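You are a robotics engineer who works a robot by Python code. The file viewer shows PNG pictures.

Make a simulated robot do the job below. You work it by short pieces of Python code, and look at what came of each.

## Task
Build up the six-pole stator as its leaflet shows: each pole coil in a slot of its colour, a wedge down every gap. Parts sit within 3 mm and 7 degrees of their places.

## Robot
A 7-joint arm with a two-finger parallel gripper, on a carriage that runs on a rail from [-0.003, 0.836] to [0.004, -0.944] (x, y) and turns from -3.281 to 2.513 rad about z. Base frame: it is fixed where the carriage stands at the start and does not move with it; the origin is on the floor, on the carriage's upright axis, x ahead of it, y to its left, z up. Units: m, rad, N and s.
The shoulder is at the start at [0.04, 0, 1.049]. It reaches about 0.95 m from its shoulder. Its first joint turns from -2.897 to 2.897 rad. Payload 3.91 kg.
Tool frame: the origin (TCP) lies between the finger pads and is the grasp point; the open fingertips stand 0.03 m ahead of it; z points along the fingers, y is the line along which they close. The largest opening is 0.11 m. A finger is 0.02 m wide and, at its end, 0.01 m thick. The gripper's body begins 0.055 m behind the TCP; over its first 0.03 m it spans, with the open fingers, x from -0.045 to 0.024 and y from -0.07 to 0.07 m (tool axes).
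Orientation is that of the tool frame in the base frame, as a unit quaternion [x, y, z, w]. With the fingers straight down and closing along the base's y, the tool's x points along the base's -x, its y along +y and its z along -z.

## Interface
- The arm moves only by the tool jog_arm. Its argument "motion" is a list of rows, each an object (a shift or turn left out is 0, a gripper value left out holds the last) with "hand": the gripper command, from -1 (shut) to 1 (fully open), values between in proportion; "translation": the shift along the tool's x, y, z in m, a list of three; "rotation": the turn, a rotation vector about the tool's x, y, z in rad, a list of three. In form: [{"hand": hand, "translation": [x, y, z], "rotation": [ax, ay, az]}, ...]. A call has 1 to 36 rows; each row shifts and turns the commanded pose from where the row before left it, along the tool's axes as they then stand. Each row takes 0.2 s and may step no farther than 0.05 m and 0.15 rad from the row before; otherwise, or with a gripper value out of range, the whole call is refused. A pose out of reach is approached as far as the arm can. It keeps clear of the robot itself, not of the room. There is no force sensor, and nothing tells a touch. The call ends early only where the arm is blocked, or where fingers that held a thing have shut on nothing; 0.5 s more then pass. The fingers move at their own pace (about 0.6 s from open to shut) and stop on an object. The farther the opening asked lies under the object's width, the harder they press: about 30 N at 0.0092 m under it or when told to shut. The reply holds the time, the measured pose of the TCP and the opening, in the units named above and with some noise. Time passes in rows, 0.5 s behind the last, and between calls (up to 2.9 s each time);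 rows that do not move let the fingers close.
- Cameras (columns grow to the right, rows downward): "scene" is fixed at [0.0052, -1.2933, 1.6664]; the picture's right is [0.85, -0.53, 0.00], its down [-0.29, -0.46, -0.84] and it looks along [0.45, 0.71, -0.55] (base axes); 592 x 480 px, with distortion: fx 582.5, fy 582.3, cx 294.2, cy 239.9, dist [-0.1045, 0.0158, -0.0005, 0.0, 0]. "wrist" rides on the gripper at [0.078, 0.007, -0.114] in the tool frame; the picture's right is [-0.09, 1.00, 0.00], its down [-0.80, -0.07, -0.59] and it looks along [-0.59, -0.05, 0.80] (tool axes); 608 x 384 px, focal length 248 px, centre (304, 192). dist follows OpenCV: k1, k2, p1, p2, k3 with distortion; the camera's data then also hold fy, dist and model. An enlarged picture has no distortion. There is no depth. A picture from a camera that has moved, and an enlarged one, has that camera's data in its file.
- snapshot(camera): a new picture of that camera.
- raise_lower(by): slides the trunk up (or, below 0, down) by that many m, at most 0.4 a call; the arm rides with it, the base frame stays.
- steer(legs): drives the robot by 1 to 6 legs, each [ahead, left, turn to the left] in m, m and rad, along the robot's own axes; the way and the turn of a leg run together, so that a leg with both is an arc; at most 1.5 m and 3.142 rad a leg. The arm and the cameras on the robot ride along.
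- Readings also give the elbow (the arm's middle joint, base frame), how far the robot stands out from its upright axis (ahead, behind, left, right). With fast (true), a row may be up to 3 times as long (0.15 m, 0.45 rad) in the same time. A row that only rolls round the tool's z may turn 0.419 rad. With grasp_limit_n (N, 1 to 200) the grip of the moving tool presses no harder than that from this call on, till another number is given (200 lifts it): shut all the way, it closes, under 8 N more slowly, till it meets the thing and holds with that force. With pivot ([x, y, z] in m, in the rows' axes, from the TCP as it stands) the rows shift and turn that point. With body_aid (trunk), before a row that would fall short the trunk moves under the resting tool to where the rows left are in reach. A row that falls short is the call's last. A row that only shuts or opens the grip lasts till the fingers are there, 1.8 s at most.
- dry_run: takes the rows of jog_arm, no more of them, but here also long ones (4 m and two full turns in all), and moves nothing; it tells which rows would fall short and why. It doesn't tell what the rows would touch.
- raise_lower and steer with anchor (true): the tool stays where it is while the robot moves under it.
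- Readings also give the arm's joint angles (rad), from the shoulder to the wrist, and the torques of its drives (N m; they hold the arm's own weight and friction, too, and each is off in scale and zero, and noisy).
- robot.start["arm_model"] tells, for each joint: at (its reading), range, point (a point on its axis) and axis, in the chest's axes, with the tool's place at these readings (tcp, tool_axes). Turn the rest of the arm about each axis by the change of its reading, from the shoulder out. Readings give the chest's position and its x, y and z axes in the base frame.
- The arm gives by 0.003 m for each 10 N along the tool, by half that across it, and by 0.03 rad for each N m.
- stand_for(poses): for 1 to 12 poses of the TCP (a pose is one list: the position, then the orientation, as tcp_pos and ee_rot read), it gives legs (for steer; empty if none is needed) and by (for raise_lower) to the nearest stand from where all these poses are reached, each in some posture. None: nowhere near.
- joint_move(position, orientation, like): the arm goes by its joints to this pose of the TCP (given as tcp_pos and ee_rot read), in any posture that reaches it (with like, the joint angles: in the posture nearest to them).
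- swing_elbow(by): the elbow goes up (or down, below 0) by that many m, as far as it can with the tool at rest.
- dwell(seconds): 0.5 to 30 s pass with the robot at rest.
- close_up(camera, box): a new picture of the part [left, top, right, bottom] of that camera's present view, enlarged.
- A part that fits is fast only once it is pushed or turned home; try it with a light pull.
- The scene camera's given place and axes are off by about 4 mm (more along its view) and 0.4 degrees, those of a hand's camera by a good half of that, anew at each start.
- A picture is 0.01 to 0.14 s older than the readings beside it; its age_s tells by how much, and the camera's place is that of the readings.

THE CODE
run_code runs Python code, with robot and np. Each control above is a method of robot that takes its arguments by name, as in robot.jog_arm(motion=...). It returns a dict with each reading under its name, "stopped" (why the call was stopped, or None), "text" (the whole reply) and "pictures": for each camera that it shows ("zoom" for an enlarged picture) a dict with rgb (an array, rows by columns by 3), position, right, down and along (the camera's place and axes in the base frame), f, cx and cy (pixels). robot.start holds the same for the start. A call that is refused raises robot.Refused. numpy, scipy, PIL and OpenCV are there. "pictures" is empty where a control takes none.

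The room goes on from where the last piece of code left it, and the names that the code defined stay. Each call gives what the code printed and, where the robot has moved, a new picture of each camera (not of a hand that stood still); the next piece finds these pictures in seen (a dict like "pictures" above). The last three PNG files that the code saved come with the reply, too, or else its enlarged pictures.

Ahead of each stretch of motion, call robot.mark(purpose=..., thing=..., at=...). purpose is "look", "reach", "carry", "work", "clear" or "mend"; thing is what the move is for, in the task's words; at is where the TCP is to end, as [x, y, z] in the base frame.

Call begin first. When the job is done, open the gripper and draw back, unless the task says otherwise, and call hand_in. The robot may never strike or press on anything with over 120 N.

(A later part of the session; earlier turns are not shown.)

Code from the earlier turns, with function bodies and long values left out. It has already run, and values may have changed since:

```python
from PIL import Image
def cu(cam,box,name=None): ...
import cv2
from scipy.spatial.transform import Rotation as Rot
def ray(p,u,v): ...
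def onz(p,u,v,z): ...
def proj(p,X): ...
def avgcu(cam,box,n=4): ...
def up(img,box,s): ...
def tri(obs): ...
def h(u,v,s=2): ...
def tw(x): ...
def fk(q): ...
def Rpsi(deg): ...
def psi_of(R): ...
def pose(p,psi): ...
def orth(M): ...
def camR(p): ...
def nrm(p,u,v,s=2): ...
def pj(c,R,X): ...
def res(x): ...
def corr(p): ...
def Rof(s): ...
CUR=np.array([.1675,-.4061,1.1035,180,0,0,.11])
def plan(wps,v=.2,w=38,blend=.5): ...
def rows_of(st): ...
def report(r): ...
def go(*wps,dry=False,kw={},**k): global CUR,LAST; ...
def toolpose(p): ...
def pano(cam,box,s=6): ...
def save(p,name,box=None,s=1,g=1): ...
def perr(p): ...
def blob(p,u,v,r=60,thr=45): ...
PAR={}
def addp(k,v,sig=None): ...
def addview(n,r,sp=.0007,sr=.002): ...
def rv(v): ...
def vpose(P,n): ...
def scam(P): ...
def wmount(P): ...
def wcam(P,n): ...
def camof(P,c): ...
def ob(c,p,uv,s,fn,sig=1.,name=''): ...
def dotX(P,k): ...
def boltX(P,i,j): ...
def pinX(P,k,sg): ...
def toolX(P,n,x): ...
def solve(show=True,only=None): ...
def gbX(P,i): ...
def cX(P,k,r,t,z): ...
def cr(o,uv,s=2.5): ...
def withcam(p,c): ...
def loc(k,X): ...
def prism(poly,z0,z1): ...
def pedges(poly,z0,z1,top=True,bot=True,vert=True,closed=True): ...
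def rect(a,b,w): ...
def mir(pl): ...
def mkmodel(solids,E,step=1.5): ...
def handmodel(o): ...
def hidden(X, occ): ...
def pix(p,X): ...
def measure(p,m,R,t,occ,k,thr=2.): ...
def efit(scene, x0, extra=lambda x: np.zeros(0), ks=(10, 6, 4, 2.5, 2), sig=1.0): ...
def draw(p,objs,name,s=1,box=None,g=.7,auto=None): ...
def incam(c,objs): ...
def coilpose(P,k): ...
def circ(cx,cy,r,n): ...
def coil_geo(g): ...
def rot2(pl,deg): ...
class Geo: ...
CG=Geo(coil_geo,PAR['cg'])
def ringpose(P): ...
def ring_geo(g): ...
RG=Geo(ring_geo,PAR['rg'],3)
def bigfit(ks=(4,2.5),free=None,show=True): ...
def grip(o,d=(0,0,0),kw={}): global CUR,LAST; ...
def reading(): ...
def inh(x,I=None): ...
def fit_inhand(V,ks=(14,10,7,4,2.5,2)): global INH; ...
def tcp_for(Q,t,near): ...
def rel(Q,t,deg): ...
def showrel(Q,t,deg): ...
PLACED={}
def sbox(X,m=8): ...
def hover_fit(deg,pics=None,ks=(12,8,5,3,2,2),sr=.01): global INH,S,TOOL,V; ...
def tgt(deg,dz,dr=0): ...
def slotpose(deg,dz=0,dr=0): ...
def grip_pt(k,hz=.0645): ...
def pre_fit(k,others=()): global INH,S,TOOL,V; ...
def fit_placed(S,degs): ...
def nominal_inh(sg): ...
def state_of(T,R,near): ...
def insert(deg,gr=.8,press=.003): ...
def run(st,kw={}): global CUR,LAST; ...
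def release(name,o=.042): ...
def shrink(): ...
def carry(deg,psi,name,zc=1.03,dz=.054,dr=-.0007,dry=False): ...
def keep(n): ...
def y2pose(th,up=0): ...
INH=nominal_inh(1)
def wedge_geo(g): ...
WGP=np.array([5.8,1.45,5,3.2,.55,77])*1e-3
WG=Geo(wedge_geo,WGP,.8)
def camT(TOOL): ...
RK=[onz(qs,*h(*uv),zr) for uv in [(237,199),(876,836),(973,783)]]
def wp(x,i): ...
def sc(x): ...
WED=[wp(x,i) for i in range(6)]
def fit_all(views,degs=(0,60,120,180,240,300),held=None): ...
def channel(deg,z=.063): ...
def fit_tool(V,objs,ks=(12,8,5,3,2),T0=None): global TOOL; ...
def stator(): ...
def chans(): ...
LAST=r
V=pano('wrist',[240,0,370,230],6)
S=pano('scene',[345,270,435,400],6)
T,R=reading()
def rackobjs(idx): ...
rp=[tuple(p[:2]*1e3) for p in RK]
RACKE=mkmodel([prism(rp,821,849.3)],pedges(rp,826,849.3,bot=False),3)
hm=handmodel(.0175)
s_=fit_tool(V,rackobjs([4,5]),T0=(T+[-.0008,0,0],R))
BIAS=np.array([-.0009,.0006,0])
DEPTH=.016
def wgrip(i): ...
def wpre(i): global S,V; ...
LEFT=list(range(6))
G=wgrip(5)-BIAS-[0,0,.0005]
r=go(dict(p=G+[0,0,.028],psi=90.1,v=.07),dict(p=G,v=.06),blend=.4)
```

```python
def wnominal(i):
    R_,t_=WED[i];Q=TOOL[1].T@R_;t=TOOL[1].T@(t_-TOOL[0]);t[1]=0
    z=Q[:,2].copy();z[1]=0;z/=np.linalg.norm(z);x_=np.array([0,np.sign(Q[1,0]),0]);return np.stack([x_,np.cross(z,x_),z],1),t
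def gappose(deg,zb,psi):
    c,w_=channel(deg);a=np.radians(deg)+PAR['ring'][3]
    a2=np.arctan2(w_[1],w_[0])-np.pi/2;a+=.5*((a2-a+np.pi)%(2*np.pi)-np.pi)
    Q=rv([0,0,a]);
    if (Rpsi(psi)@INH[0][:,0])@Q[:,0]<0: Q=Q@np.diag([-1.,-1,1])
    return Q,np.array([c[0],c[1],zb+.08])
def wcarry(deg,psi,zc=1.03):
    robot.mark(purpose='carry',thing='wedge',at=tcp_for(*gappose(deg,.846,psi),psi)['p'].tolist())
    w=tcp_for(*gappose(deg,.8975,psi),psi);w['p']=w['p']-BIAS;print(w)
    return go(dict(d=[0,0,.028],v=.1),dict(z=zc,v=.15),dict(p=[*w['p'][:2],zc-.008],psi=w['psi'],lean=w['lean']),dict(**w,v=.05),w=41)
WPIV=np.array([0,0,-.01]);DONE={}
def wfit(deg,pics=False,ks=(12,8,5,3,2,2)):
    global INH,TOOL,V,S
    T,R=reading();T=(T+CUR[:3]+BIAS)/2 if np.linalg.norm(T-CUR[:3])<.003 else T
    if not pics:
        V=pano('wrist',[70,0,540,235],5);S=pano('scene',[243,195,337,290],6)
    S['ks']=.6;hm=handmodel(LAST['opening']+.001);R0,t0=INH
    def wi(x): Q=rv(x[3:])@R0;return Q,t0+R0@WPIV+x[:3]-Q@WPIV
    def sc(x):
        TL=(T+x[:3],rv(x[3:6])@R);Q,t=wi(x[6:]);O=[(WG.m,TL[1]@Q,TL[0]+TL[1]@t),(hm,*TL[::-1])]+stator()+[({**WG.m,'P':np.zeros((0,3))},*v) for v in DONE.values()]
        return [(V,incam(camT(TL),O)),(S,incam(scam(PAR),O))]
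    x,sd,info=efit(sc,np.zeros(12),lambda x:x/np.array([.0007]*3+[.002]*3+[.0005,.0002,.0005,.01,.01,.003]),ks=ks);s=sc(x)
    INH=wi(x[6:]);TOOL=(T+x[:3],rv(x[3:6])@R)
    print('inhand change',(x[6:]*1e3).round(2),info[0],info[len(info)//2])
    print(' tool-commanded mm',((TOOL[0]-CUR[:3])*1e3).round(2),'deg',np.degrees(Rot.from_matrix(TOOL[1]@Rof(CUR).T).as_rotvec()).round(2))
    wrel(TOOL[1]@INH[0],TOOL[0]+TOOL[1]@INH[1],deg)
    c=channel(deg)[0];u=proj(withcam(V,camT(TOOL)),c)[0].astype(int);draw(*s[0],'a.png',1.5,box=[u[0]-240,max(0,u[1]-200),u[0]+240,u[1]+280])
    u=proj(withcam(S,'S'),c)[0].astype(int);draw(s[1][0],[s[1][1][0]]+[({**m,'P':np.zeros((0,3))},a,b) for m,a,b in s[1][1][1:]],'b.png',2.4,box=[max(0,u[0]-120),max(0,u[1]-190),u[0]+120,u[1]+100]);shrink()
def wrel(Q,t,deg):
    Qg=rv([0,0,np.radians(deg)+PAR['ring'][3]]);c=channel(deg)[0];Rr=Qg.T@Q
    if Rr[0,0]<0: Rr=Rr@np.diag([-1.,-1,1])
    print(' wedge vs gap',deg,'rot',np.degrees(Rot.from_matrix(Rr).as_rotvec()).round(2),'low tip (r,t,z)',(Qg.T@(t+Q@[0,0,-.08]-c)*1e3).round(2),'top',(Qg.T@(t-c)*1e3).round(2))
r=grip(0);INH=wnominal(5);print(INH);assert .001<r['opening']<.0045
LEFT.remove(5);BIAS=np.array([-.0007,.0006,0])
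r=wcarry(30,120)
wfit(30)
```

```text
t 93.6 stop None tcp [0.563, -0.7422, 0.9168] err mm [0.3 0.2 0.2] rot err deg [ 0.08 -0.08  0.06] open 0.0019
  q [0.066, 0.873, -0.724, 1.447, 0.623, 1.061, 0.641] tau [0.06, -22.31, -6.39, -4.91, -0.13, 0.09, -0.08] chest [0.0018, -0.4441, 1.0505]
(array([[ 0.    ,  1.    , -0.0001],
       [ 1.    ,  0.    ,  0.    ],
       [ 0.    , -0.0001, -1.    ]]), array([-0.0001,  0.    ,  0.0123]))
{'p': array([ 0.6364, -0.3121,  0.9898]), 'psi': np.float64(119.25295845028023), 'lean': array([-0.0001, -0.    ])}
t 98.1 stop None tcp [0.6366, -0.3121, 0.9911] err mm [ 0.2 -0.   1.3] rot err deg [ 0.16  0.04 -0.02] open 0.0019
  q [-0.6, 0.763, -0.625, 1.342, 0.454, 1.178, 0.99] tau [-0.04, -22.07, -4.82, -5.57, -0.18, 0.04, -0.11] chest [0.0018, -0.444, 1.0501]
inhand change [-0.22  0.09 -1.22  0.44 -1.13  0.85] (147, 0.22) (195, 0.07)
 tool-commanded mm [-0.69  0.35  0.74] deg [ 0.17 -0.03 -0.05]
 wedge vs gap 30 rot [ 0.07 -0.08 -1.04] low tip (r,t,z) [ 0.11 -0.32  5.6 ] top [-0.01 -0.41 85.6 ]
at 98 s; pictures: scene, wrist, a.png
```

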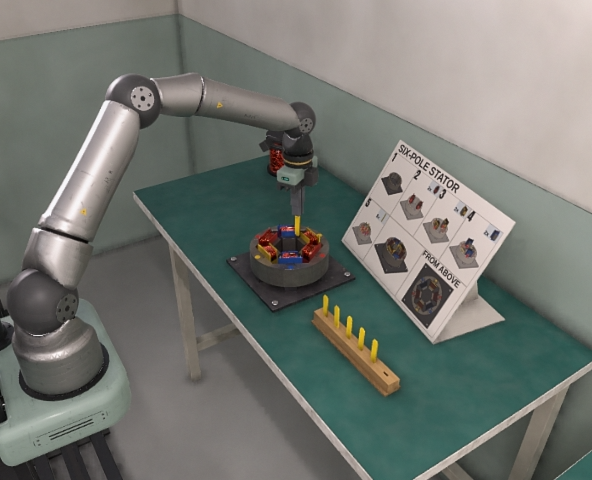

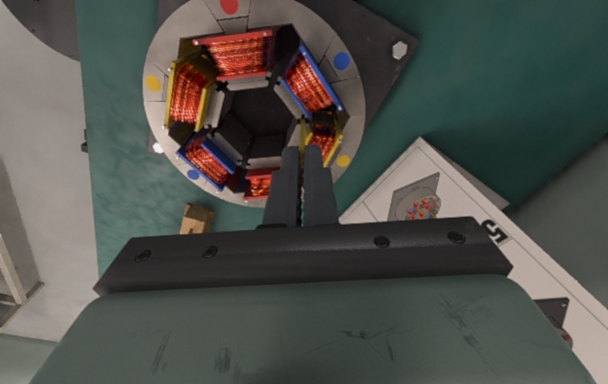

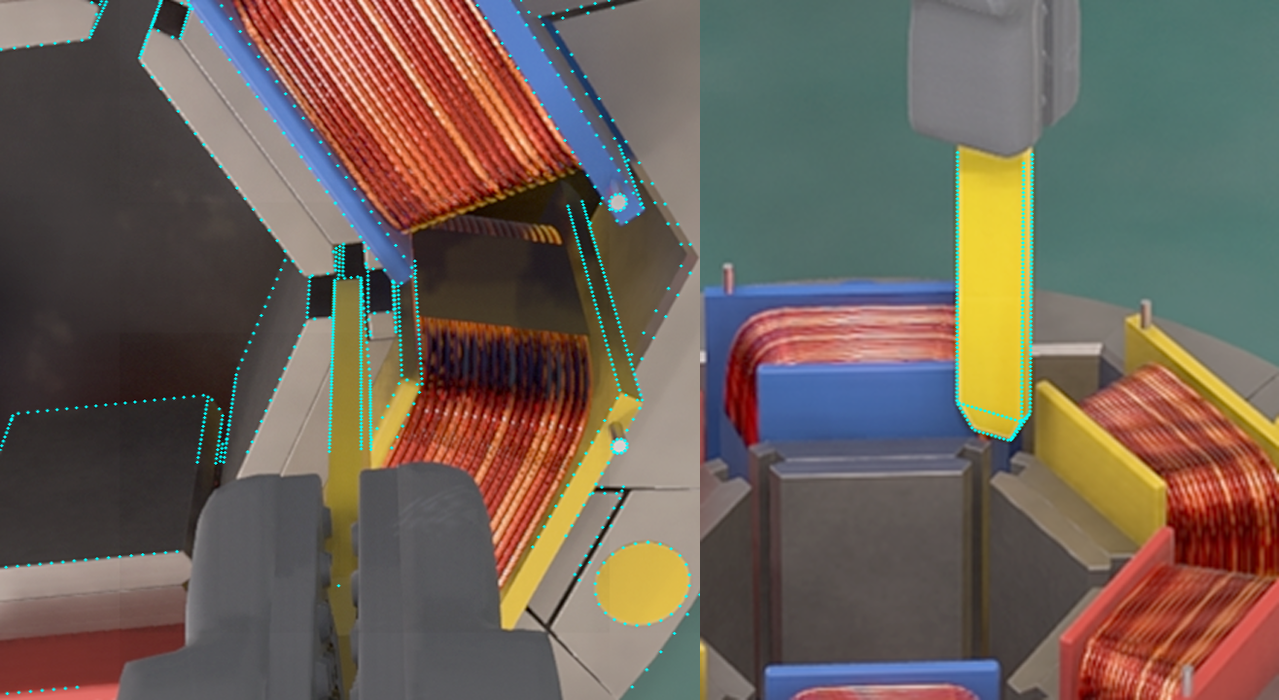

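```python
def winsert(deg,gr=.7):
    eT=(TOOL[0]-CUR[:3])*[1,1,0];eR=Rot.from_matrix(TOOL[1]@Rof(CUR).T).as_rotvec();psi=CUR[3]
    def tg(zb):
        Q,t=gappose(deg,zb,psi);R=Q@INH[0].T;return state_of(t-R@INH[1]-eT,rv(-eR*gr)@R,psi)
    end=tg(.85);end['p'][2]=.9092+PAR['L'][0]
    r=go(dict(**tg(.8955),v=.012),dict(**tg(.878),v=.025),blend=.3)
    if r['tcp_pos'][2]-CUR[2]<.004 and not r['stopped']:
        r=go(dict(**end,v=.04),blend=.3)
    return r
r=winsert(30)
wfit(30,ks=(8,5,3,2))
```

```text
t 99.7 stop None tcp [0.6357, -0.3112, 0.9707] err mm [-0.5  0.5  1.6] rot err deg [-0.06 -0.23 -0.26] open 0.0019
  q [-0.616, 0.789, -0.641, 1.37, 0.483, 1.138, 0.969] tau [-1.42, -21.33, -4.14, -5.4, 0.24, 0.28, -0.08] chest [0.0018, -0.4442, 1.0503]
t 101.4 stop None tcp [0.6359, -0.3102, 0.9382] err mm [-0.3  1.5  0.2] rot err deg [ 0.25 -0.14 -0.16] open 0.0019
  q [-0.602, 0.826, -0.616, 1.395, 0.504, 1.08, 0.953] tau [0.17, -22.27, -4.96, -5.28, -0.11, 0.0, -0.16] chest [0.0018, -0.4441, 1.0503]
inhand change [ 0.03 -0.    0.    0.03  0.24  0.05] (6, 0.08) (31, 0.13)
 tool-commanded mm [-0.78  0.47  0.63] deg [ 0.24 -0.09 -0.15]
 wedge vs gap 30 rot [ 0.08 -0.12 -1.06] low tip (r,t,z) [  0.17   0.3  -46.34] top [-0.    0.2  33.66]
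at 101 s; pictures: scene, wrist, a.png
```

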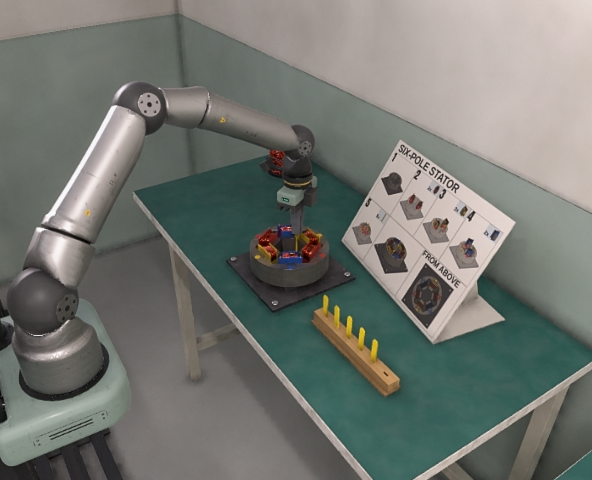

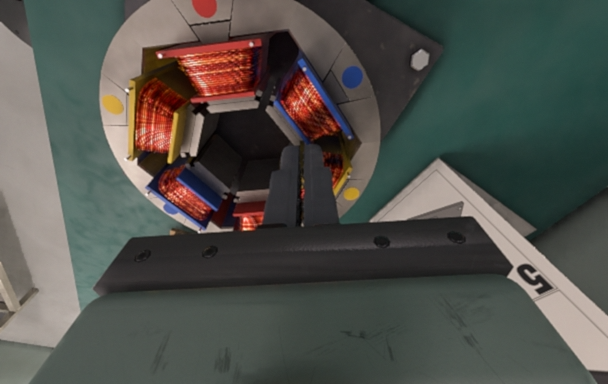

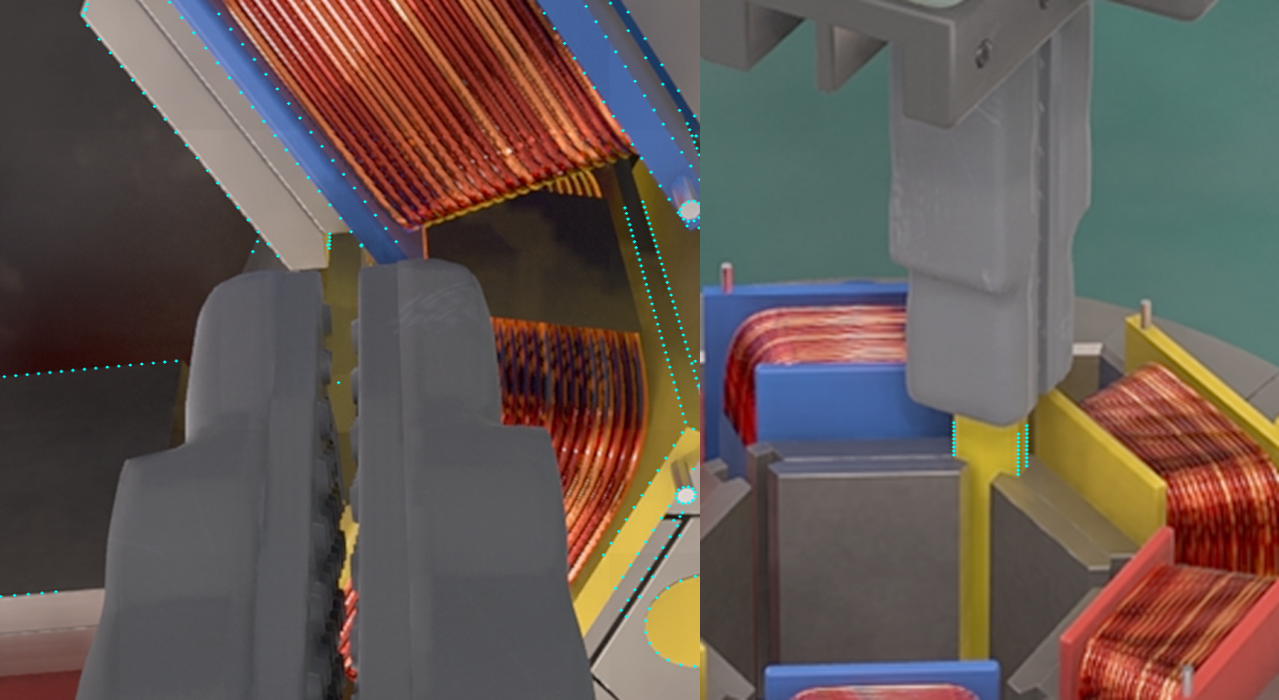

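```python
robot.mark(purpose='clear',thing='wedge',at=CUR[:3].tolist())
r=grip(.018)
def wlook(deg):
    global V,S
    V=pano('wrist',[240,90,370,230],6);S=pano('scene',[243,195,337,290],6);c=channel(deg)[0]
    for p,cam,n,s,bx in((V,camT(TOOL),'a.png',1.3,(-280,-200,280,400)),(S,'S','b.png',3,(-100,-130,100,100))):
        q=withcam(p,cam);u=proj(q,c)[0].astype(int);box=[max(0,u[0]+bx[0]),max(0,u[1]+bx[1]),u[0]+bx[2],u[1]+bx[3]]
        im=cv2.resize((255*(p['rgb'][box[1]:box[3],box[0]:box[2]]/255.)**.7).astype(np.uint8),None,fx=s,fy=s,interpolation=cv2.INTER_CUBIC)
        for dz in(15,20,25,30,35):
            a=(proj(q,c+[0,0,dz*1e-3])[0]-box[:2]+.5)*s-.5;cv2.circle(im,(int(a[0]),int(a[1])),2,(0,255,255),-1)
        Image.fromarray(im).save(n)
    shrink()
wlook(30)
```

```text
t 101.9 stop None tcp [0.6368, -0.3119, 0.938] err mm [ 0.6 -0.2  0. ] rot err deg [ 0.25 -0.14 -0.16] open 0.0177
  q [-0.6, 0.827, -0.616, 1.391, 0.504, 1.082, 0.953] tau [-0.27, -22.67, -5.37, -5.36, -0.15, 0.0, -0.1] chest [0.0017, -0.4441, 1.0503]
at 102 s; pictures: scene, wrist, a.png
```

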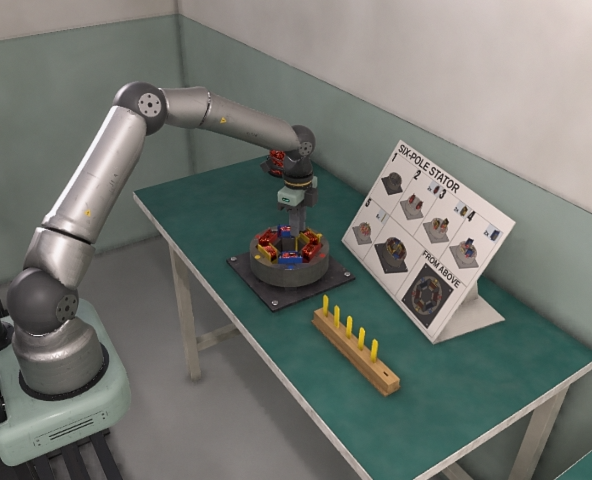

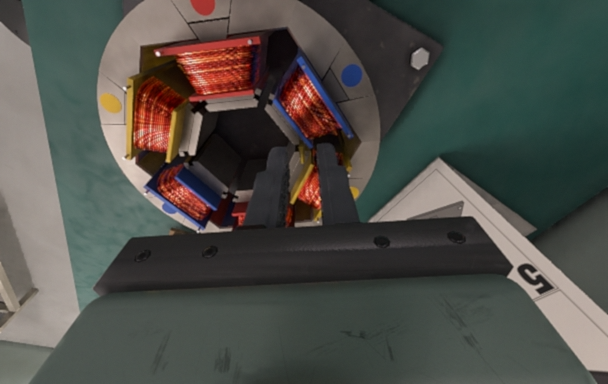

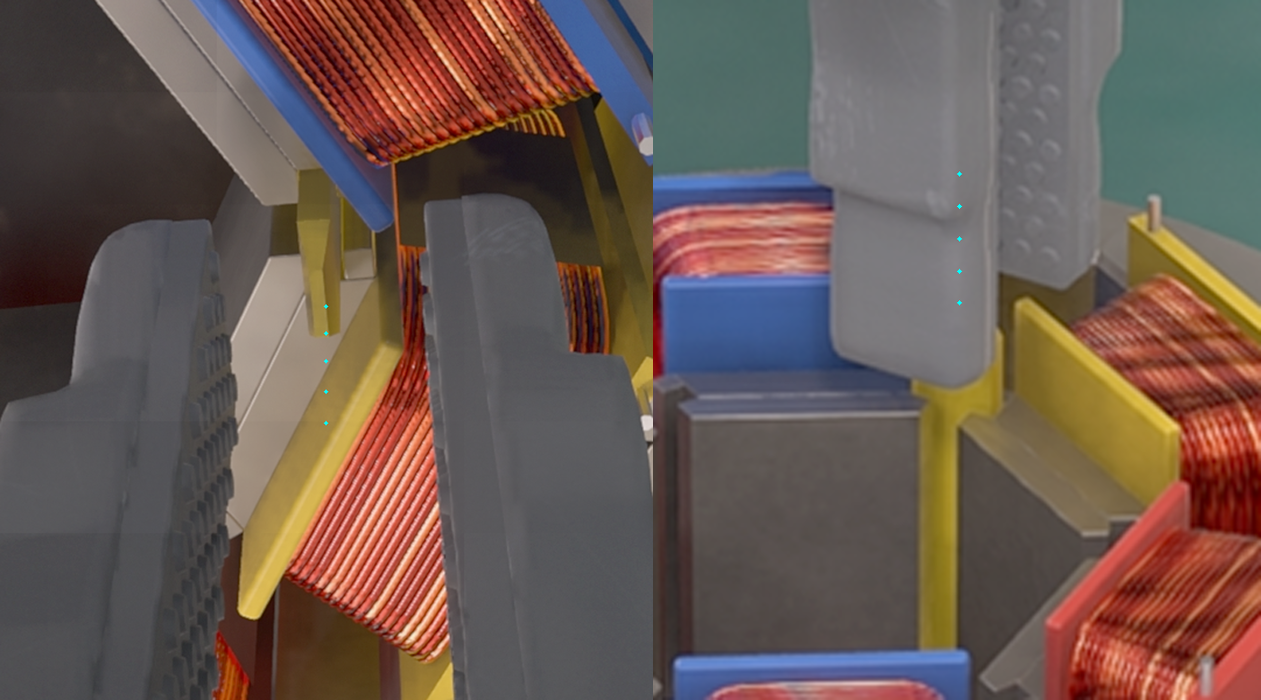

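```python
def wreach(i):
    global BIAS
    BIAS=np.array([-.0005,.0006,0]);G=wgrip(i)-BIAS;robot.mark(purpose='reach',thing='wedge',at=G.tolist())
    r=go(dict(z=.965,v=.1),dict(p=[G[0],G[1],.965],psi=90.1,lean=[0,0],o=.018),dict(p=G,v=.06),w=41);wpre(i)
def fit_done(degs,name='b.png'):
    global S
    S=pano('scene',[255,205,325,275],6);S['ks']=.6
    def ps(x,i,d): return rv(x[6*i+3:6*i+6])@rv([0,0,np.radians(d)+PAR['ring'][3]]),channel(d)[0]+[0,0,.015]+x[6*i:6*i+3]
    def sc(x): return [(S,incam(scam(PAR),[(WG.m,*ps(x,i,d)) for i,d in enumerate(degs)]+[({**m,'P':np.zeros((0,3))},a,b) for m,a,b in stator()]))]
    x,sd,info=efit(sc,np.zeros(6*len(degs)),lambda x:x/np.tile([.0002,.0002,.003,.004,.004,.01],len(degs)),ks=(10,6,3,2))
    for i,d in enumerate(degs): DONE[d]=ps(x,i,d);print(d,'top above shoes mm',round((DONE[d][1][2]-channel(d)[0][2])*1e3,2),(x[6*i:6*i+2]*1e3).round(2))
    print(info);draw(*sc(x)[0],name,2)
wreach(4);fit_done([30]);shrink()
```

```text
t 105.8 stop None tcp [0.5632, -0.7038, 0.9171] err mm [ 0.6 -1.4  0. ] rot err deg [ 0.16  0.16 -0.1 ] open 0.0177
  q [-0.017, 0.833, -0.73, 1.529, 0.618, 1.026, 0.682] tau [0.48, -20.9, -5.89, -4.84, -0.08, -0.01, -0.17] chest [0.0018, -0.4441, 1.051]
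 tool-commanded mm [-0.79  0.12  0.3 ] deg [ 0.11  0.07 -0.11] [(249, 0.49), (264, 0.3), (74, 0.1)]
 grip target in tool [0.48 0.29 0.31]
30 top above shoes mm 14.22 [-0.23  0.14]
[(87, 0.19)]
at 106 s; pictures: scene, wrist, a.png
```

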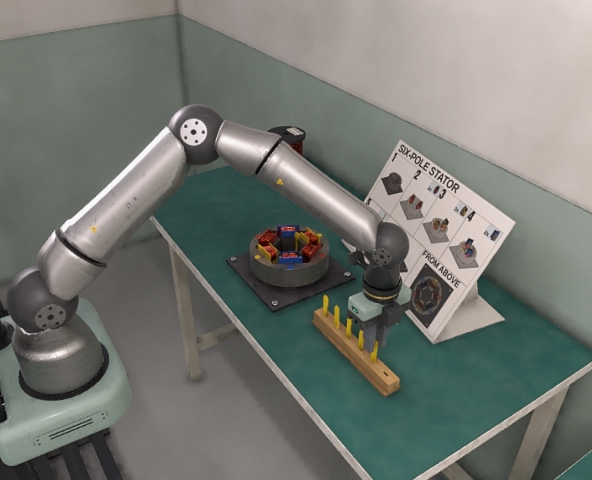

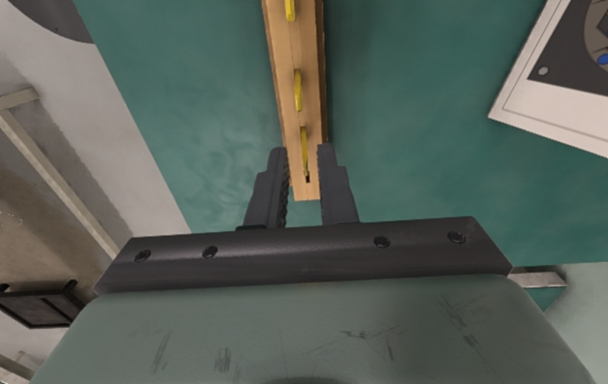

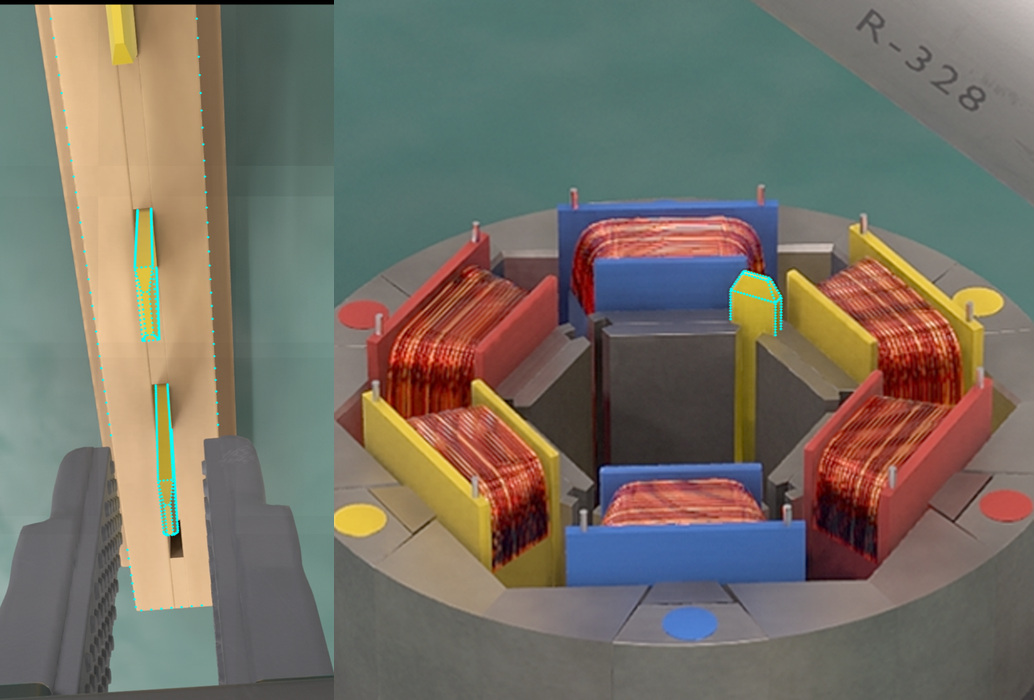

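```python
WL=.078;WGP[5]=WL;WG.set(WGP)
_gp=gappose
def gappose(deg,zb,psi):
    Q,t=_gp(deg,zb,psi);return Q,t+[0,0,WL-.08]
def wrel(Q,t,deg):
    Qg=rv([0,0,np.radians(deg)+PAR['ring'][3]]);c=channel(deg)[0];Rr=Qg.T@Q
    if Rr[0,0]<0: Rr=Rr@np.diag([-1.,-1,1])
    print(' wedge vs gap',deg,'rot',np.degrees(Rot.from_matrix(Rr).as_rotvec()).round(2),'low tip (r,t,z)',(Qg.T@(t+Q@[0,0,-WL]-c)*1e3).round(2),'top',(Qg.T@(t-c)*1e3).round(2))
import io,contextlib
def wtake(i,deg,psi):
    global INH,BIAS
    r=grip(0);INH=wnominal(i);assert .001<r['opening']<.0045
    LEFT.remove(i);BIAS=np.array([-.0007,.0004,0.0005])
    r=wcarry(deg,psi);wfit(deg)
    with contextlib.redirect_stdout(io.StringIO()): fit_all([(V,S,TOOL,handmodel(.003))])
    chans();wfit(deg,pics=True,ks=(3,2))
wtake(4,210,120)
```

```text
t 106.4 stop None tcp [0.5631, -0.7038, 0.917] err mm [ 0.5 -1.4 -0.1] rot err deg [ 0.16  0.16 -0.1 ] open 0.0018
  q [-0.016, 0.833, -0.73, 1.529, 0.618, 1.026, 0.682] tau [0.02, -21.56, -6.46, -4.95, -0.18, 0.06, -0.13] chest [0.0018, -0.4441, 1.051]
{'p': array([ 0.5657, -0.3536,  0.9884]), 'psi': np.float64(120.06015131159029), 'lean': array([0.0015, 0.0009])}
t 110.5 stop None tcp [0.567, -0.354, 0.9898] err mm [ 1.3 -0.4  1.4] rot err deg [-0.03  0.05 -0.32] open 0.0018
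  q [-0.658, 0.579, -0.661, 1.676, 0.405, 1.03, 0.904] tau [-0.07, -18.18, -4.09, -5.56, -0.1, 0.05, -0.1] chest [0.0019, -0.444, 1.0503]
inhand change [ 0.02 -0.06  0.   -2.23 -1.32 -1.62] (163, 0.35) (194, 0.08)
 tool-commanded mm [-0.45 -0.39  1.17] deg [ 0.01 -0.1  -0.22]
 wedge vs gap 210 rot [ 0.12  0.22 -0.27] low tip (r,t,z) [-0.07  0.94  4.36] top [ 0.23  0.78 82.36]
30 [40.64  0.17 -0.38] [ 40.68   0.15 -50.38] [ 0.29 12.09 -0.05]
90 [40.61 -0.12 -0.36] [ 40.64  -0.08 -50.36] [-0.47 12.08 -0.01]
150 [40.65  0.4  -0.4 ] [ 40.64   0.39 -50.4 ] [ 0.62 12.63 -0.04]
210 [41.4  -0.07 -0.44] [ 41.38  -0.05 -50.44] [ 0.11 11.96 -0.05]
270 [40.71 -0.4  -0.46] [ 40.73  -0.33 -50.46] [-0.02 12.74 -0.05]
330 [40.44 -0.13 -0.39] [ 40.58  -0.1  -50.39] [-0.42 12.22  0.11]
inhand change [ 0.03  0.    0.07  0.04 -0.57 -1.21] (166, 0.33) (196, 0.08)
 tool-commanded mm [-0.38 -0.35  1.28] deg [-0.01 -0.06 -0.22]
 wedge vs gap 210 rot [ 0.15  0.17 -0.19] low tip (r,t,z) [-0.11  0.91  4.36] top [ 0.12  0.71 82.36]
at 111 s; pictures: scene, wrist, a.png
```

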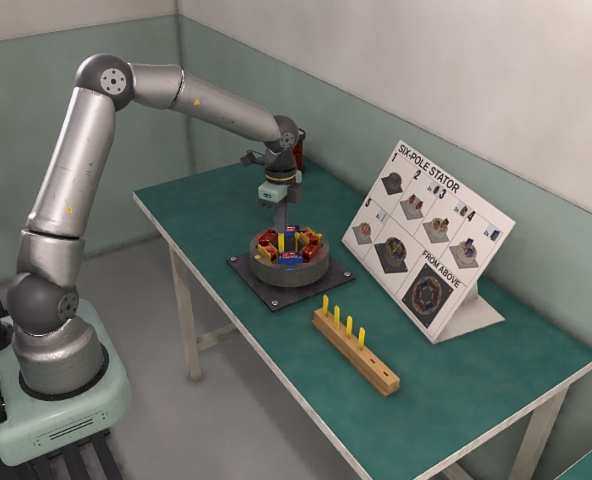

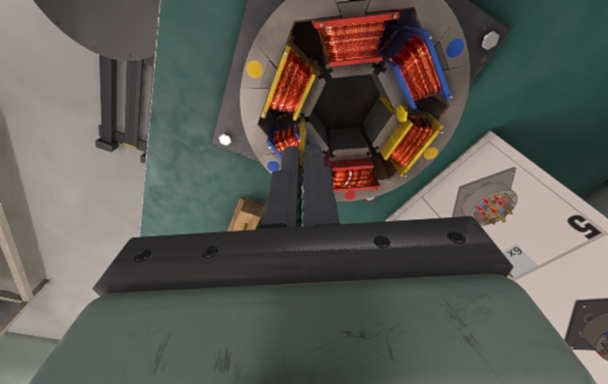

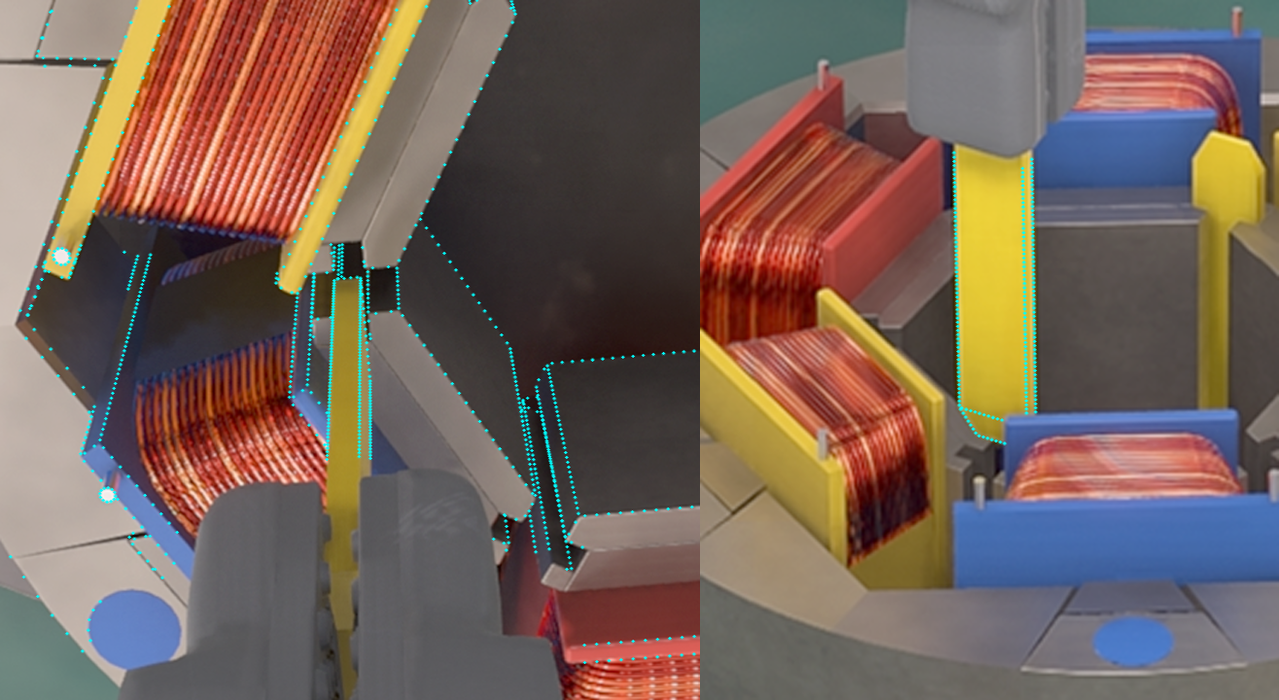

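```python
def winsert(deg,gr=.6):
    eT=(.65*(TOOL[0]-CUR[:3])+.35*BIAS)*[1,1,0];eR=Rot.from_matrix(TOOL[1]@Rof(CUR).T).as_rotvec();psi=CUR[3]
    def tg(zb):
        Q,t=gappose(deg,zb,psi);R=Q@INH[0].T;return state_of(t-R@INH[1]-eT,rv(-eR*gr)@R,psi)
    end=tg(.85);end['p'][2]=.9088+PAR['L'][0]
    r=go(dict(**tg(.895),v=.012),dict(**tg(.878),v=.025),blend=.3)
    if r['tcp_pos'][2]-CUR[2]<.0045 and not r['stopped']:
        r=go(dict(**end,v=.04),blend=.3);return r['tcp_pos'][2]-CUR[2]<.004 and not r['stopped']
    return False
def wplace(deg):
    if winsert(deg):
        robot.mark(purpose='clear',thing='wedge',at=CUR[:3].tolist());grip(.018)
    else: print('RESISTANCE - still held')
    fit_tool(pano('wrist',[70,0,540,235],5),stator());wlook(deg)
wplace(210)
```

```text
t 112.1 stop None tcp [0.5668, -0.3535, 0.9698] err mm [ 1.1 -0.3  0.3] rot err deg [-0.06 -0.15 -0.17] open 0.0018
  q [-0.649, 0.602, -0.646, 1.696, 0.422, 0.986, 0.894] tau [-0.2, -18.22, -4.1, -5.6, -0.03, 0.19, -0.16] chest [0.0018, -0.4441, 1.0503]
t 113.7 stop None tcp [0.5662, -0.353, 0.937] err mm [ 0.5  0.2 -0.6] rot err deg [-0.06 -0.15 -0.17] open 0.0018
  q [-0.628, 0.644, -0.616, 1.723, 0.452, 0.922, 0.871] tau [0.18, -18.14, -4.32, -5.04, -0.2, 0.09, -0.1] chest [0.0017, -0.4441, 1.0503]
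t 114.2 stop None tcp [0.5661, -0.353, 0.9369] err mm [ 0.4  0.2 -0.7] rot err deg [-0.06 -0.15 -0.17] open 0.0174
  q [-0.628, 0.644, -0.616, 1.723, 0.452, 0.922, 0.871] tau [0.08, -18.91, -4.35, -5.14, -0.16, 0.08, -0.1] chest [0.0018, -0.4441, 1.0503]
 tool-commanded mm [-1.09  0.16  0.23] deg [-0.06 -0.15 -0.09] [(333, 0.28), (458, 0.41), (224, 0.42), (390, 0.34), (588, 0.7), (148, 0.4), (447, 0.66)]
at 114 s; pictures: scene, wrist, a.png
```

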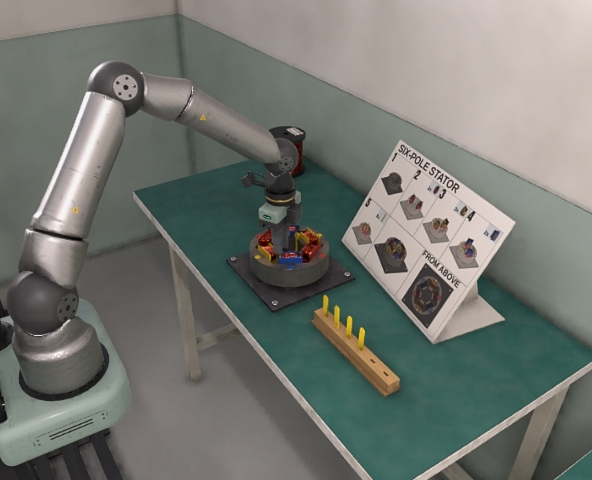

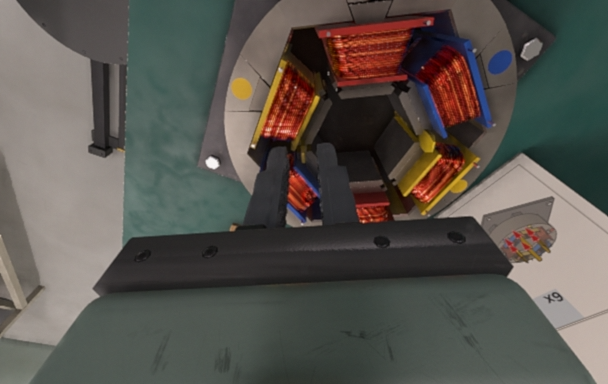

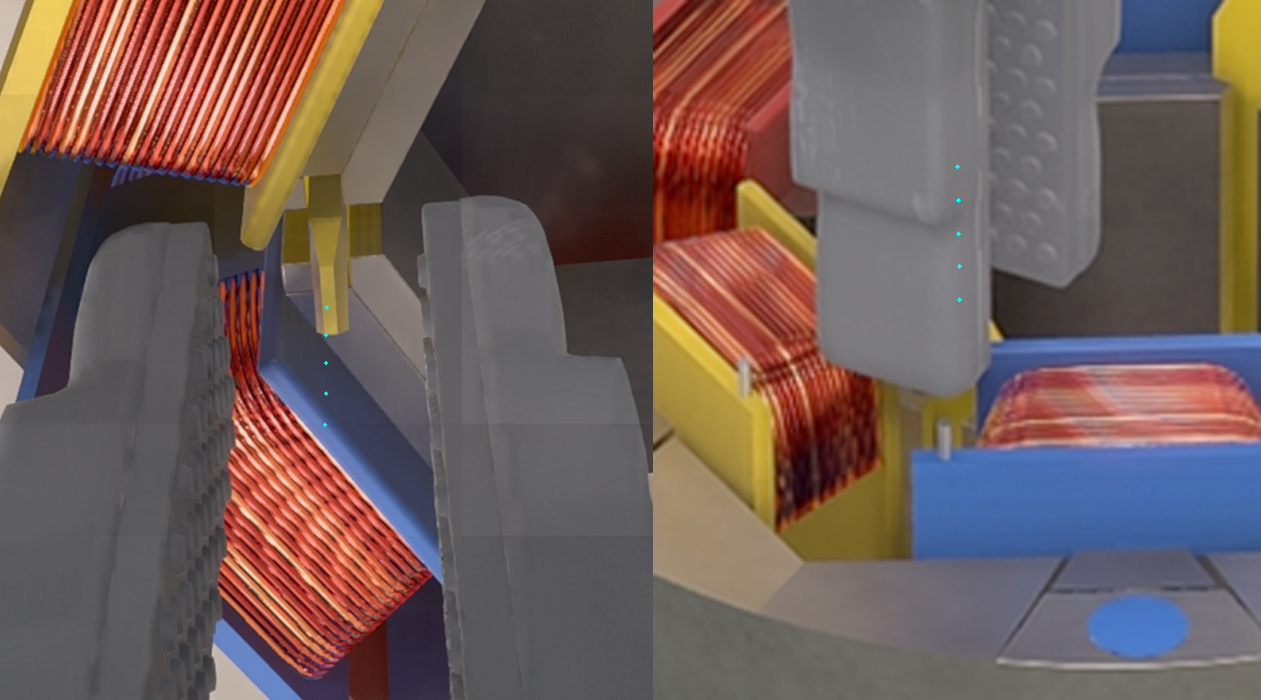

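```python
def ok_grip(i):
    e=TOOL[1].T@(wgrip(i)-TOOL[0]);return abs(e[0])<.002 and abs(e[1])<.0011 and abs(e[2])<.002
wreach(3);fit_done([30,210])
if ok_grip(3): wtake(3,90,180)
```

```text
t 117.7 stop None tcp [0.5632, -0.662, 0.9173] err mm [0.8 0.5 0.2] rot err deg [ 0.08 -0.24  0.06] open 0.0174
  q [-0.096, 0.789, -0.721, 1.604, 0.6, 0.983, 0.737] tau [-0.32, -20.49, -6.07, -4.89, -0.08, 0.0, -0.11] chest [0.0018, -0.444, 1.0504]
 tool-commanded mm [-0.89  0.83  1.25] deg [ 0.02 -0.2   0.16] [(223, 1.75), (266, 0.73), (73, 0.53)]
 grip target in tool [-0.23  0.38  1.25]
30 top above shoes mm 14.17 [-0.12  0.08]
210 top above shoes mm 14.04 [-0.24  0.14]
[(87, 0.2), (62, 0.25)]
t 118.3 stop None tcp [0.5632, -0.6619, 0.9173] err mm [0.8 0.6 0.2] rot err deg [ 0.08 -0.08  0.06] open 0.0015
  q [-0.096, 0.789, -0.721, 1.604, 0.6, 0.983, 0.737] tau [0.07, -20.4, -6.21, -5.06, -0.13, 0.07, -0.13] chest [0.0018, -0.4441, 1.0504]
{'p': array([ 0.601 , -0.2919,  0.9893]), 'psi': np.float64(181.319759748419), 'lean': array([ 0.    , -0.0001])}
t 123.0 stop None tcp [0.6009, -0.2916, 0.9906] err mm [-0.1  0.3  1.3] rot err deg [ 0.   -0.23 -0.06] open 0.0015
  q [-0.536, 0.637, -0.389, 1.478, 0.26, 1.073, 0.059] tau [0.19, -20.91, -2.72, -5.78, -0.14, 0.02, -0.11] chest [0.0018, -0.4441, 1.0506]
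inhand change [ 0.2   0.01 -0.95 -1.5  -3.2  -0.25] (159, 0.56) (227, 0.12)
 tool-commanded mm [0.14 0.91 0.59] deg [ 0.02 -0.19  0.12]
 wedge vs gap 90 rot [-0.38 -0.11  1.26] low tip (r,t,z) [ 0.65 -1.17  4.61] top [ 0.5  -0.66 82.61]
30 [40.56  0.15 -0.42] [ 40.58   0.11 -50.42] [ 0.31 12.17 -0.08]
90 [40.63 -0.11 -0.41] [ 40.68  -0.06 -50.41] [-0.5  12.02  0.03]
150 [40.77  0.29 -0.42] [ 40.77   0.31 -50.42] [ 0.88 12.45 -0.09]
210 [41.36 -0.2  -0.43] [ 41.34  -0.15 -50.43] [ 0.15 12.3  -0.03]
270 [40.74 -0.36 -0.45] [ 40.74  -0.23 -50.45] [-0.01 12.76 -0.07]
330 [40.46 -0.15 -0.34] [ 40.63  -0.11 -50.34] [-0.34 12.1   0.05]
inhand change [-0.18 -0.04  0.2  -0.14  0.65 -0.68] (155, 0.53) (227, 0.12)
 tool-commanded mm [-0.3   0.51  0.96] deg [ 0.2  -0.31  0.08]
 wedge vs gap 90 rot [-0.46 -0.3   1.26] low tip (r,t,z) [ 0.5  -1.06  4.83] top [ 0.09 -0.44 82.82]
at 123 s; pictures: scene, wrist, a.png
```

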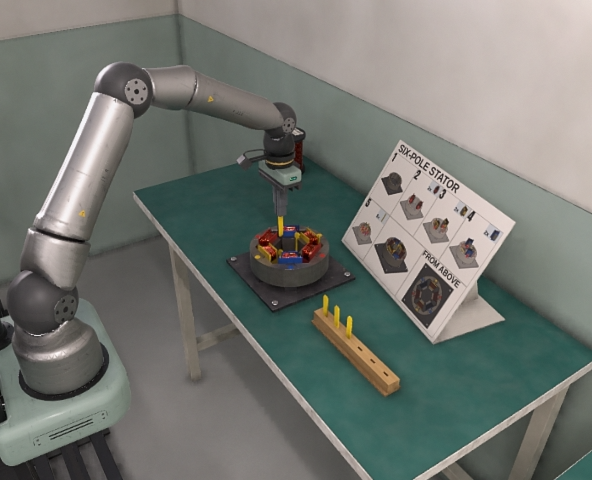

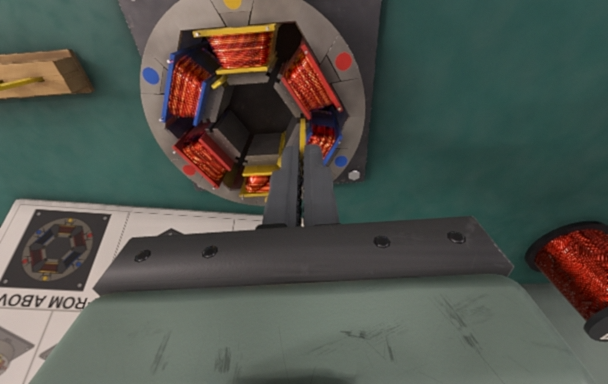

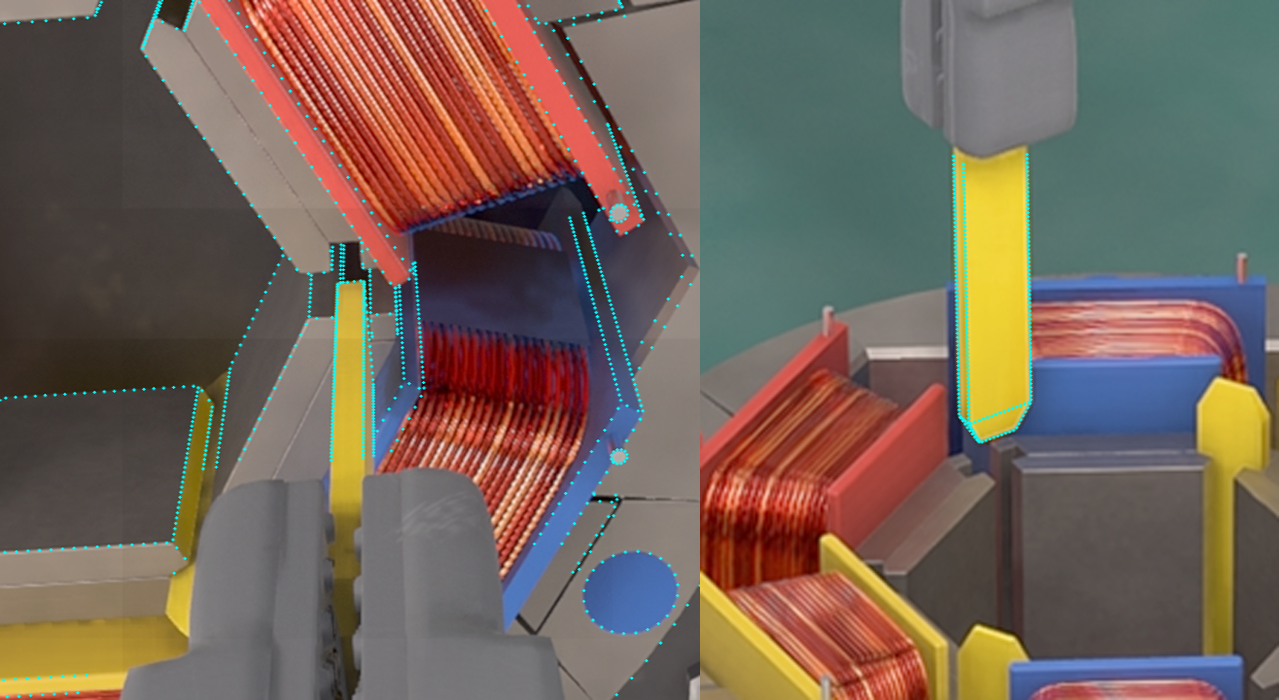

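```python
wplace(90)
```

```text
t 124.7 stop None tcp [0.6027, -0.2925, 0.97] err mm [ 1.9 -0.6  0.4] rot err deg [ 0.22 -0.1   0.2 ] open 0.0015
  q [-0.527, 0.661, -0.379, 1.494, 0.269, 1.042, 0.051] tau [1.35, -19.96, -3.1, -5.15, -0.44, 0.54, -0.12] chest [0.0018, -0.444, 1.0506]
t 126.1 stop None tcp [0.6024, -0.292, 0.9374] err mm [ 1.6 -0.1 -0.2] rot err deg [0.1  0.13 0.09] open 0.0015
  q [-0.518, 0.703, -0.363, 1.517, 0.279, 0.981, 0.042] tau [0.15, -20.95, -3.12, -5.92, -0.3, 0.03, -0.05] chest [0.0018, -0.4441, 1.0506]
t 126.7 stop None tcp [0.6011, -0.2941, 0.9382] err mm [ 0.3 -2.2  0.6] rot err deg [-0.01  0.13  0.09] open 0.0178
  q [-0.517, 0.702, -0.365, 1.52, 0.279, 0.979, 0.042] tau [-0.01, -20.98, -2.93, -5.97, -0.14, 0.13, -0.15] chest [0.0018, -0.444, 1.0506]
 tool-commanded mm [-0.61 -1.3   0.52] deg [0.07 0.09 0.1 ] [(381, 0.31), (580, 0.7), (539, 0.52), (211, 0.46), (535, 0.49), (394, 0.44), (203, 0.61)]
at 127 s; pictures: scene, wrist, a.png
```

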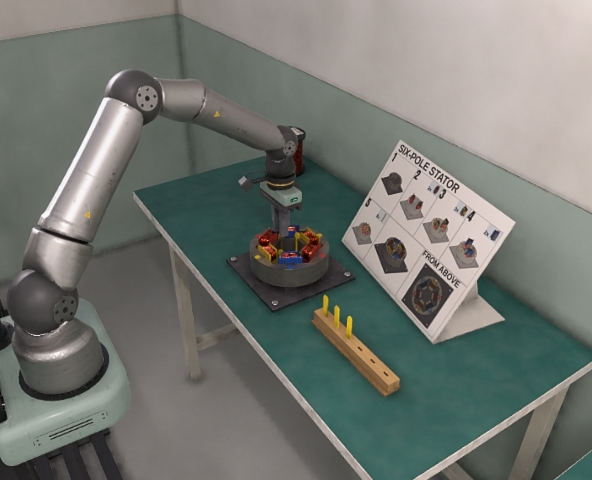

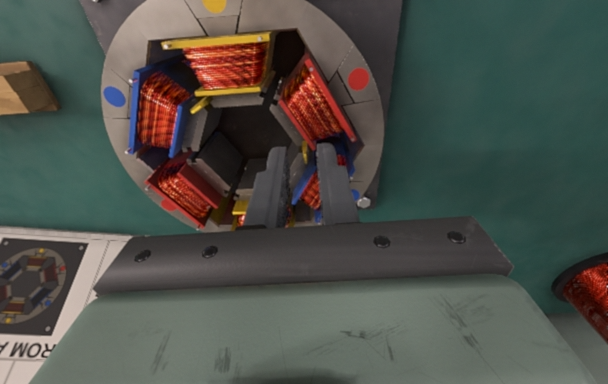

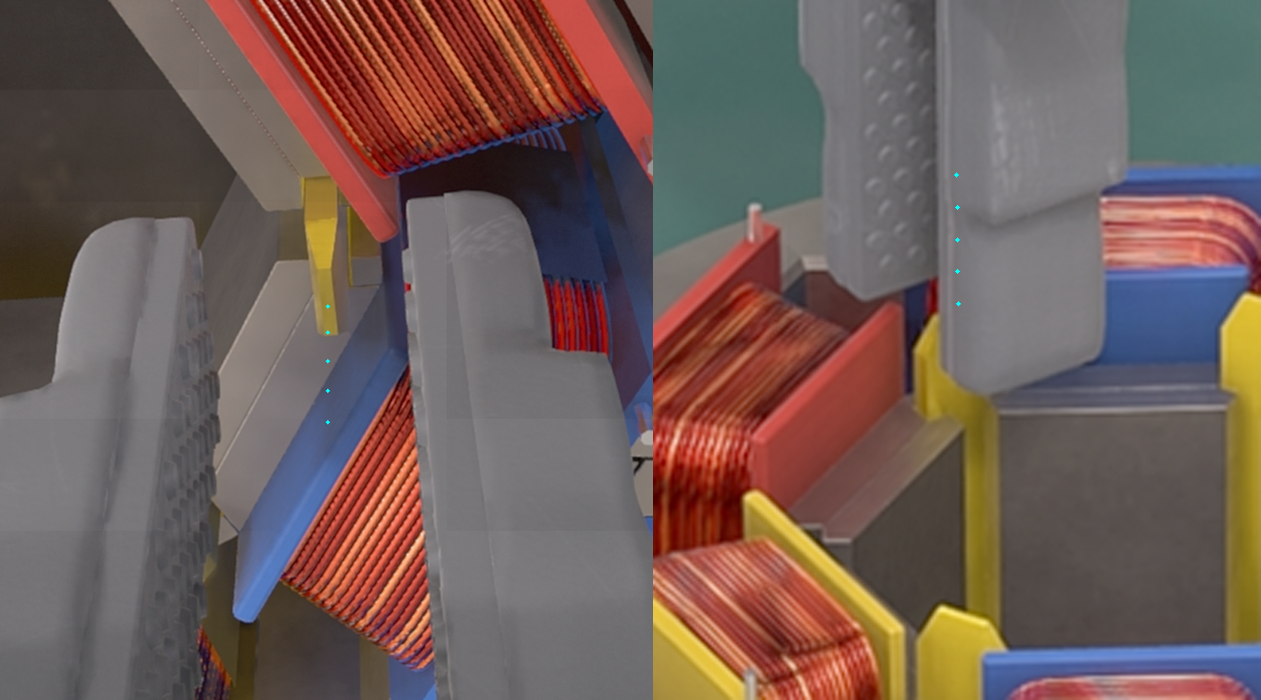

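```python
wreach(2);fit_done([30,210,90])
if ok_grip(2): wtake(2,330,60)
```

```text
t 131.0 stop None tcp [0.5615, -0.6227, 0.9187] err mm [-0.7  0.2  1.6] rot err deg [ 0.16  0.   -0.1 ] open 0.0178
  q [-0.182, 0.763, -0.73, 1.662, 0.604, 0.956, 0.789] tau [-0.02, -20.55, -6.17, -5.03, -0.24, 0.13, -0.08] chest [0.0026, -0.4436, 1.0491]
 tool-commanded mm [-1.28  0.55 -0.14] deg [ 0.05 -0.34 -0.25] [(225, 0.68), (248, 0.41), (74, 0.68)]
 grip target in tool [ 0.05  0.78 -0.14]
30 top above shoes mm 14.25 [ 0.05 -0.03]
210 top above shoes mm 13.96 [-0.19  0.11]
90 top above shoes mm 14.02 [ 0. -0.]
[(84, 0.21), (59, 0.27), (79, 0.25)]
t 131.5 stop None tcp [0.5615, -0.6228, 0.919] err mm [-0.7  0.1  1.9] rot err deg [ 0.16  0.   -0.1 ] open 0.0019
  q [-0.182, 0.761, -0.73, 1.662, 0.604, 0.956, 0.791] tau [0.11, -19.61, -5.49, -5.17, -0.15, 0.12, -0.09] chest [0.0026, -0.4437, 1.0491]
{'p': array([ 0.6364, -0.3527,  0.9875]), 'psi': np.float64(61.00602574710201), 'lean': array([-0.0035,  0.0019])}
t 135.5 stop None tcp [0.6367, -0.3533, 0.989] err mm [ 0.3 -0.6  1.5] rot err deg [0.28 0.2  0.17] open 0.0019
  q [-0.665, 0.827, -0.86, 1.377, 0.635, 1.229, 1.82] tau [0.27, -21.26, -6.84, -5.28, -0.17, 0.07, -0.06] chest [0.0013, -0.4452, 1.0487]
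inhand change [ 0.13  0.03  0.67 -0.38  3.44 -2.11] (163, 0.14) (219, 0.23)
 tool-commanded mm [-0.74  0.4   1.71] deg [0.21 0.02 0.05]
 wedge vs gap 330 rot [0.37 0.1  0.98] low tip (r,t,z) [-0.18  0.62  4.11] top [-0.04  0.11 82.1 ]
30 [40.62  0.18 -0.42] [ 40.67   0.2  -50.42] [ 0.18 12.23 -0.03]
90 [40.51  0.03 -0.45] [ 40.5    0.06 -50.45] [-0.58 12.07  0.  ]
150 [40.89  0.36 -0.45] [ 40.95   0.4  -50.45] [ 0.83 12.24 -0.1 ]
210 [41.36 -0.26 -0.51] [ 41.37  -0.23 -50.51] [ 0.17 12.37 -0.01]
270 [40.75 -0.37 -0.41] [ 40.76  -0.28 -50.41] [ 0.07 12.78  0.07]
330 [40.51 -0.12 -0.38] [ 40.53  -0.04 -50.38] [-0.34 12.26 -0.12]
inhand change [ 0.   -0.03  0.15 -0.35 -0.83 -0.41] (163, 0.2) (217, 0.32)
 tool-commanded mm [-0.6   0.35  1.66] deg [0.23 0.08 0.07]
 wedge vs gap 330 rot [0.31 0.14 1.02] low tip (r,t,z) [-0.18  0.54  3.94] top [ 0.01  0.12 81.93]
at 136 s; pictures: scene, wrist, a.png
```

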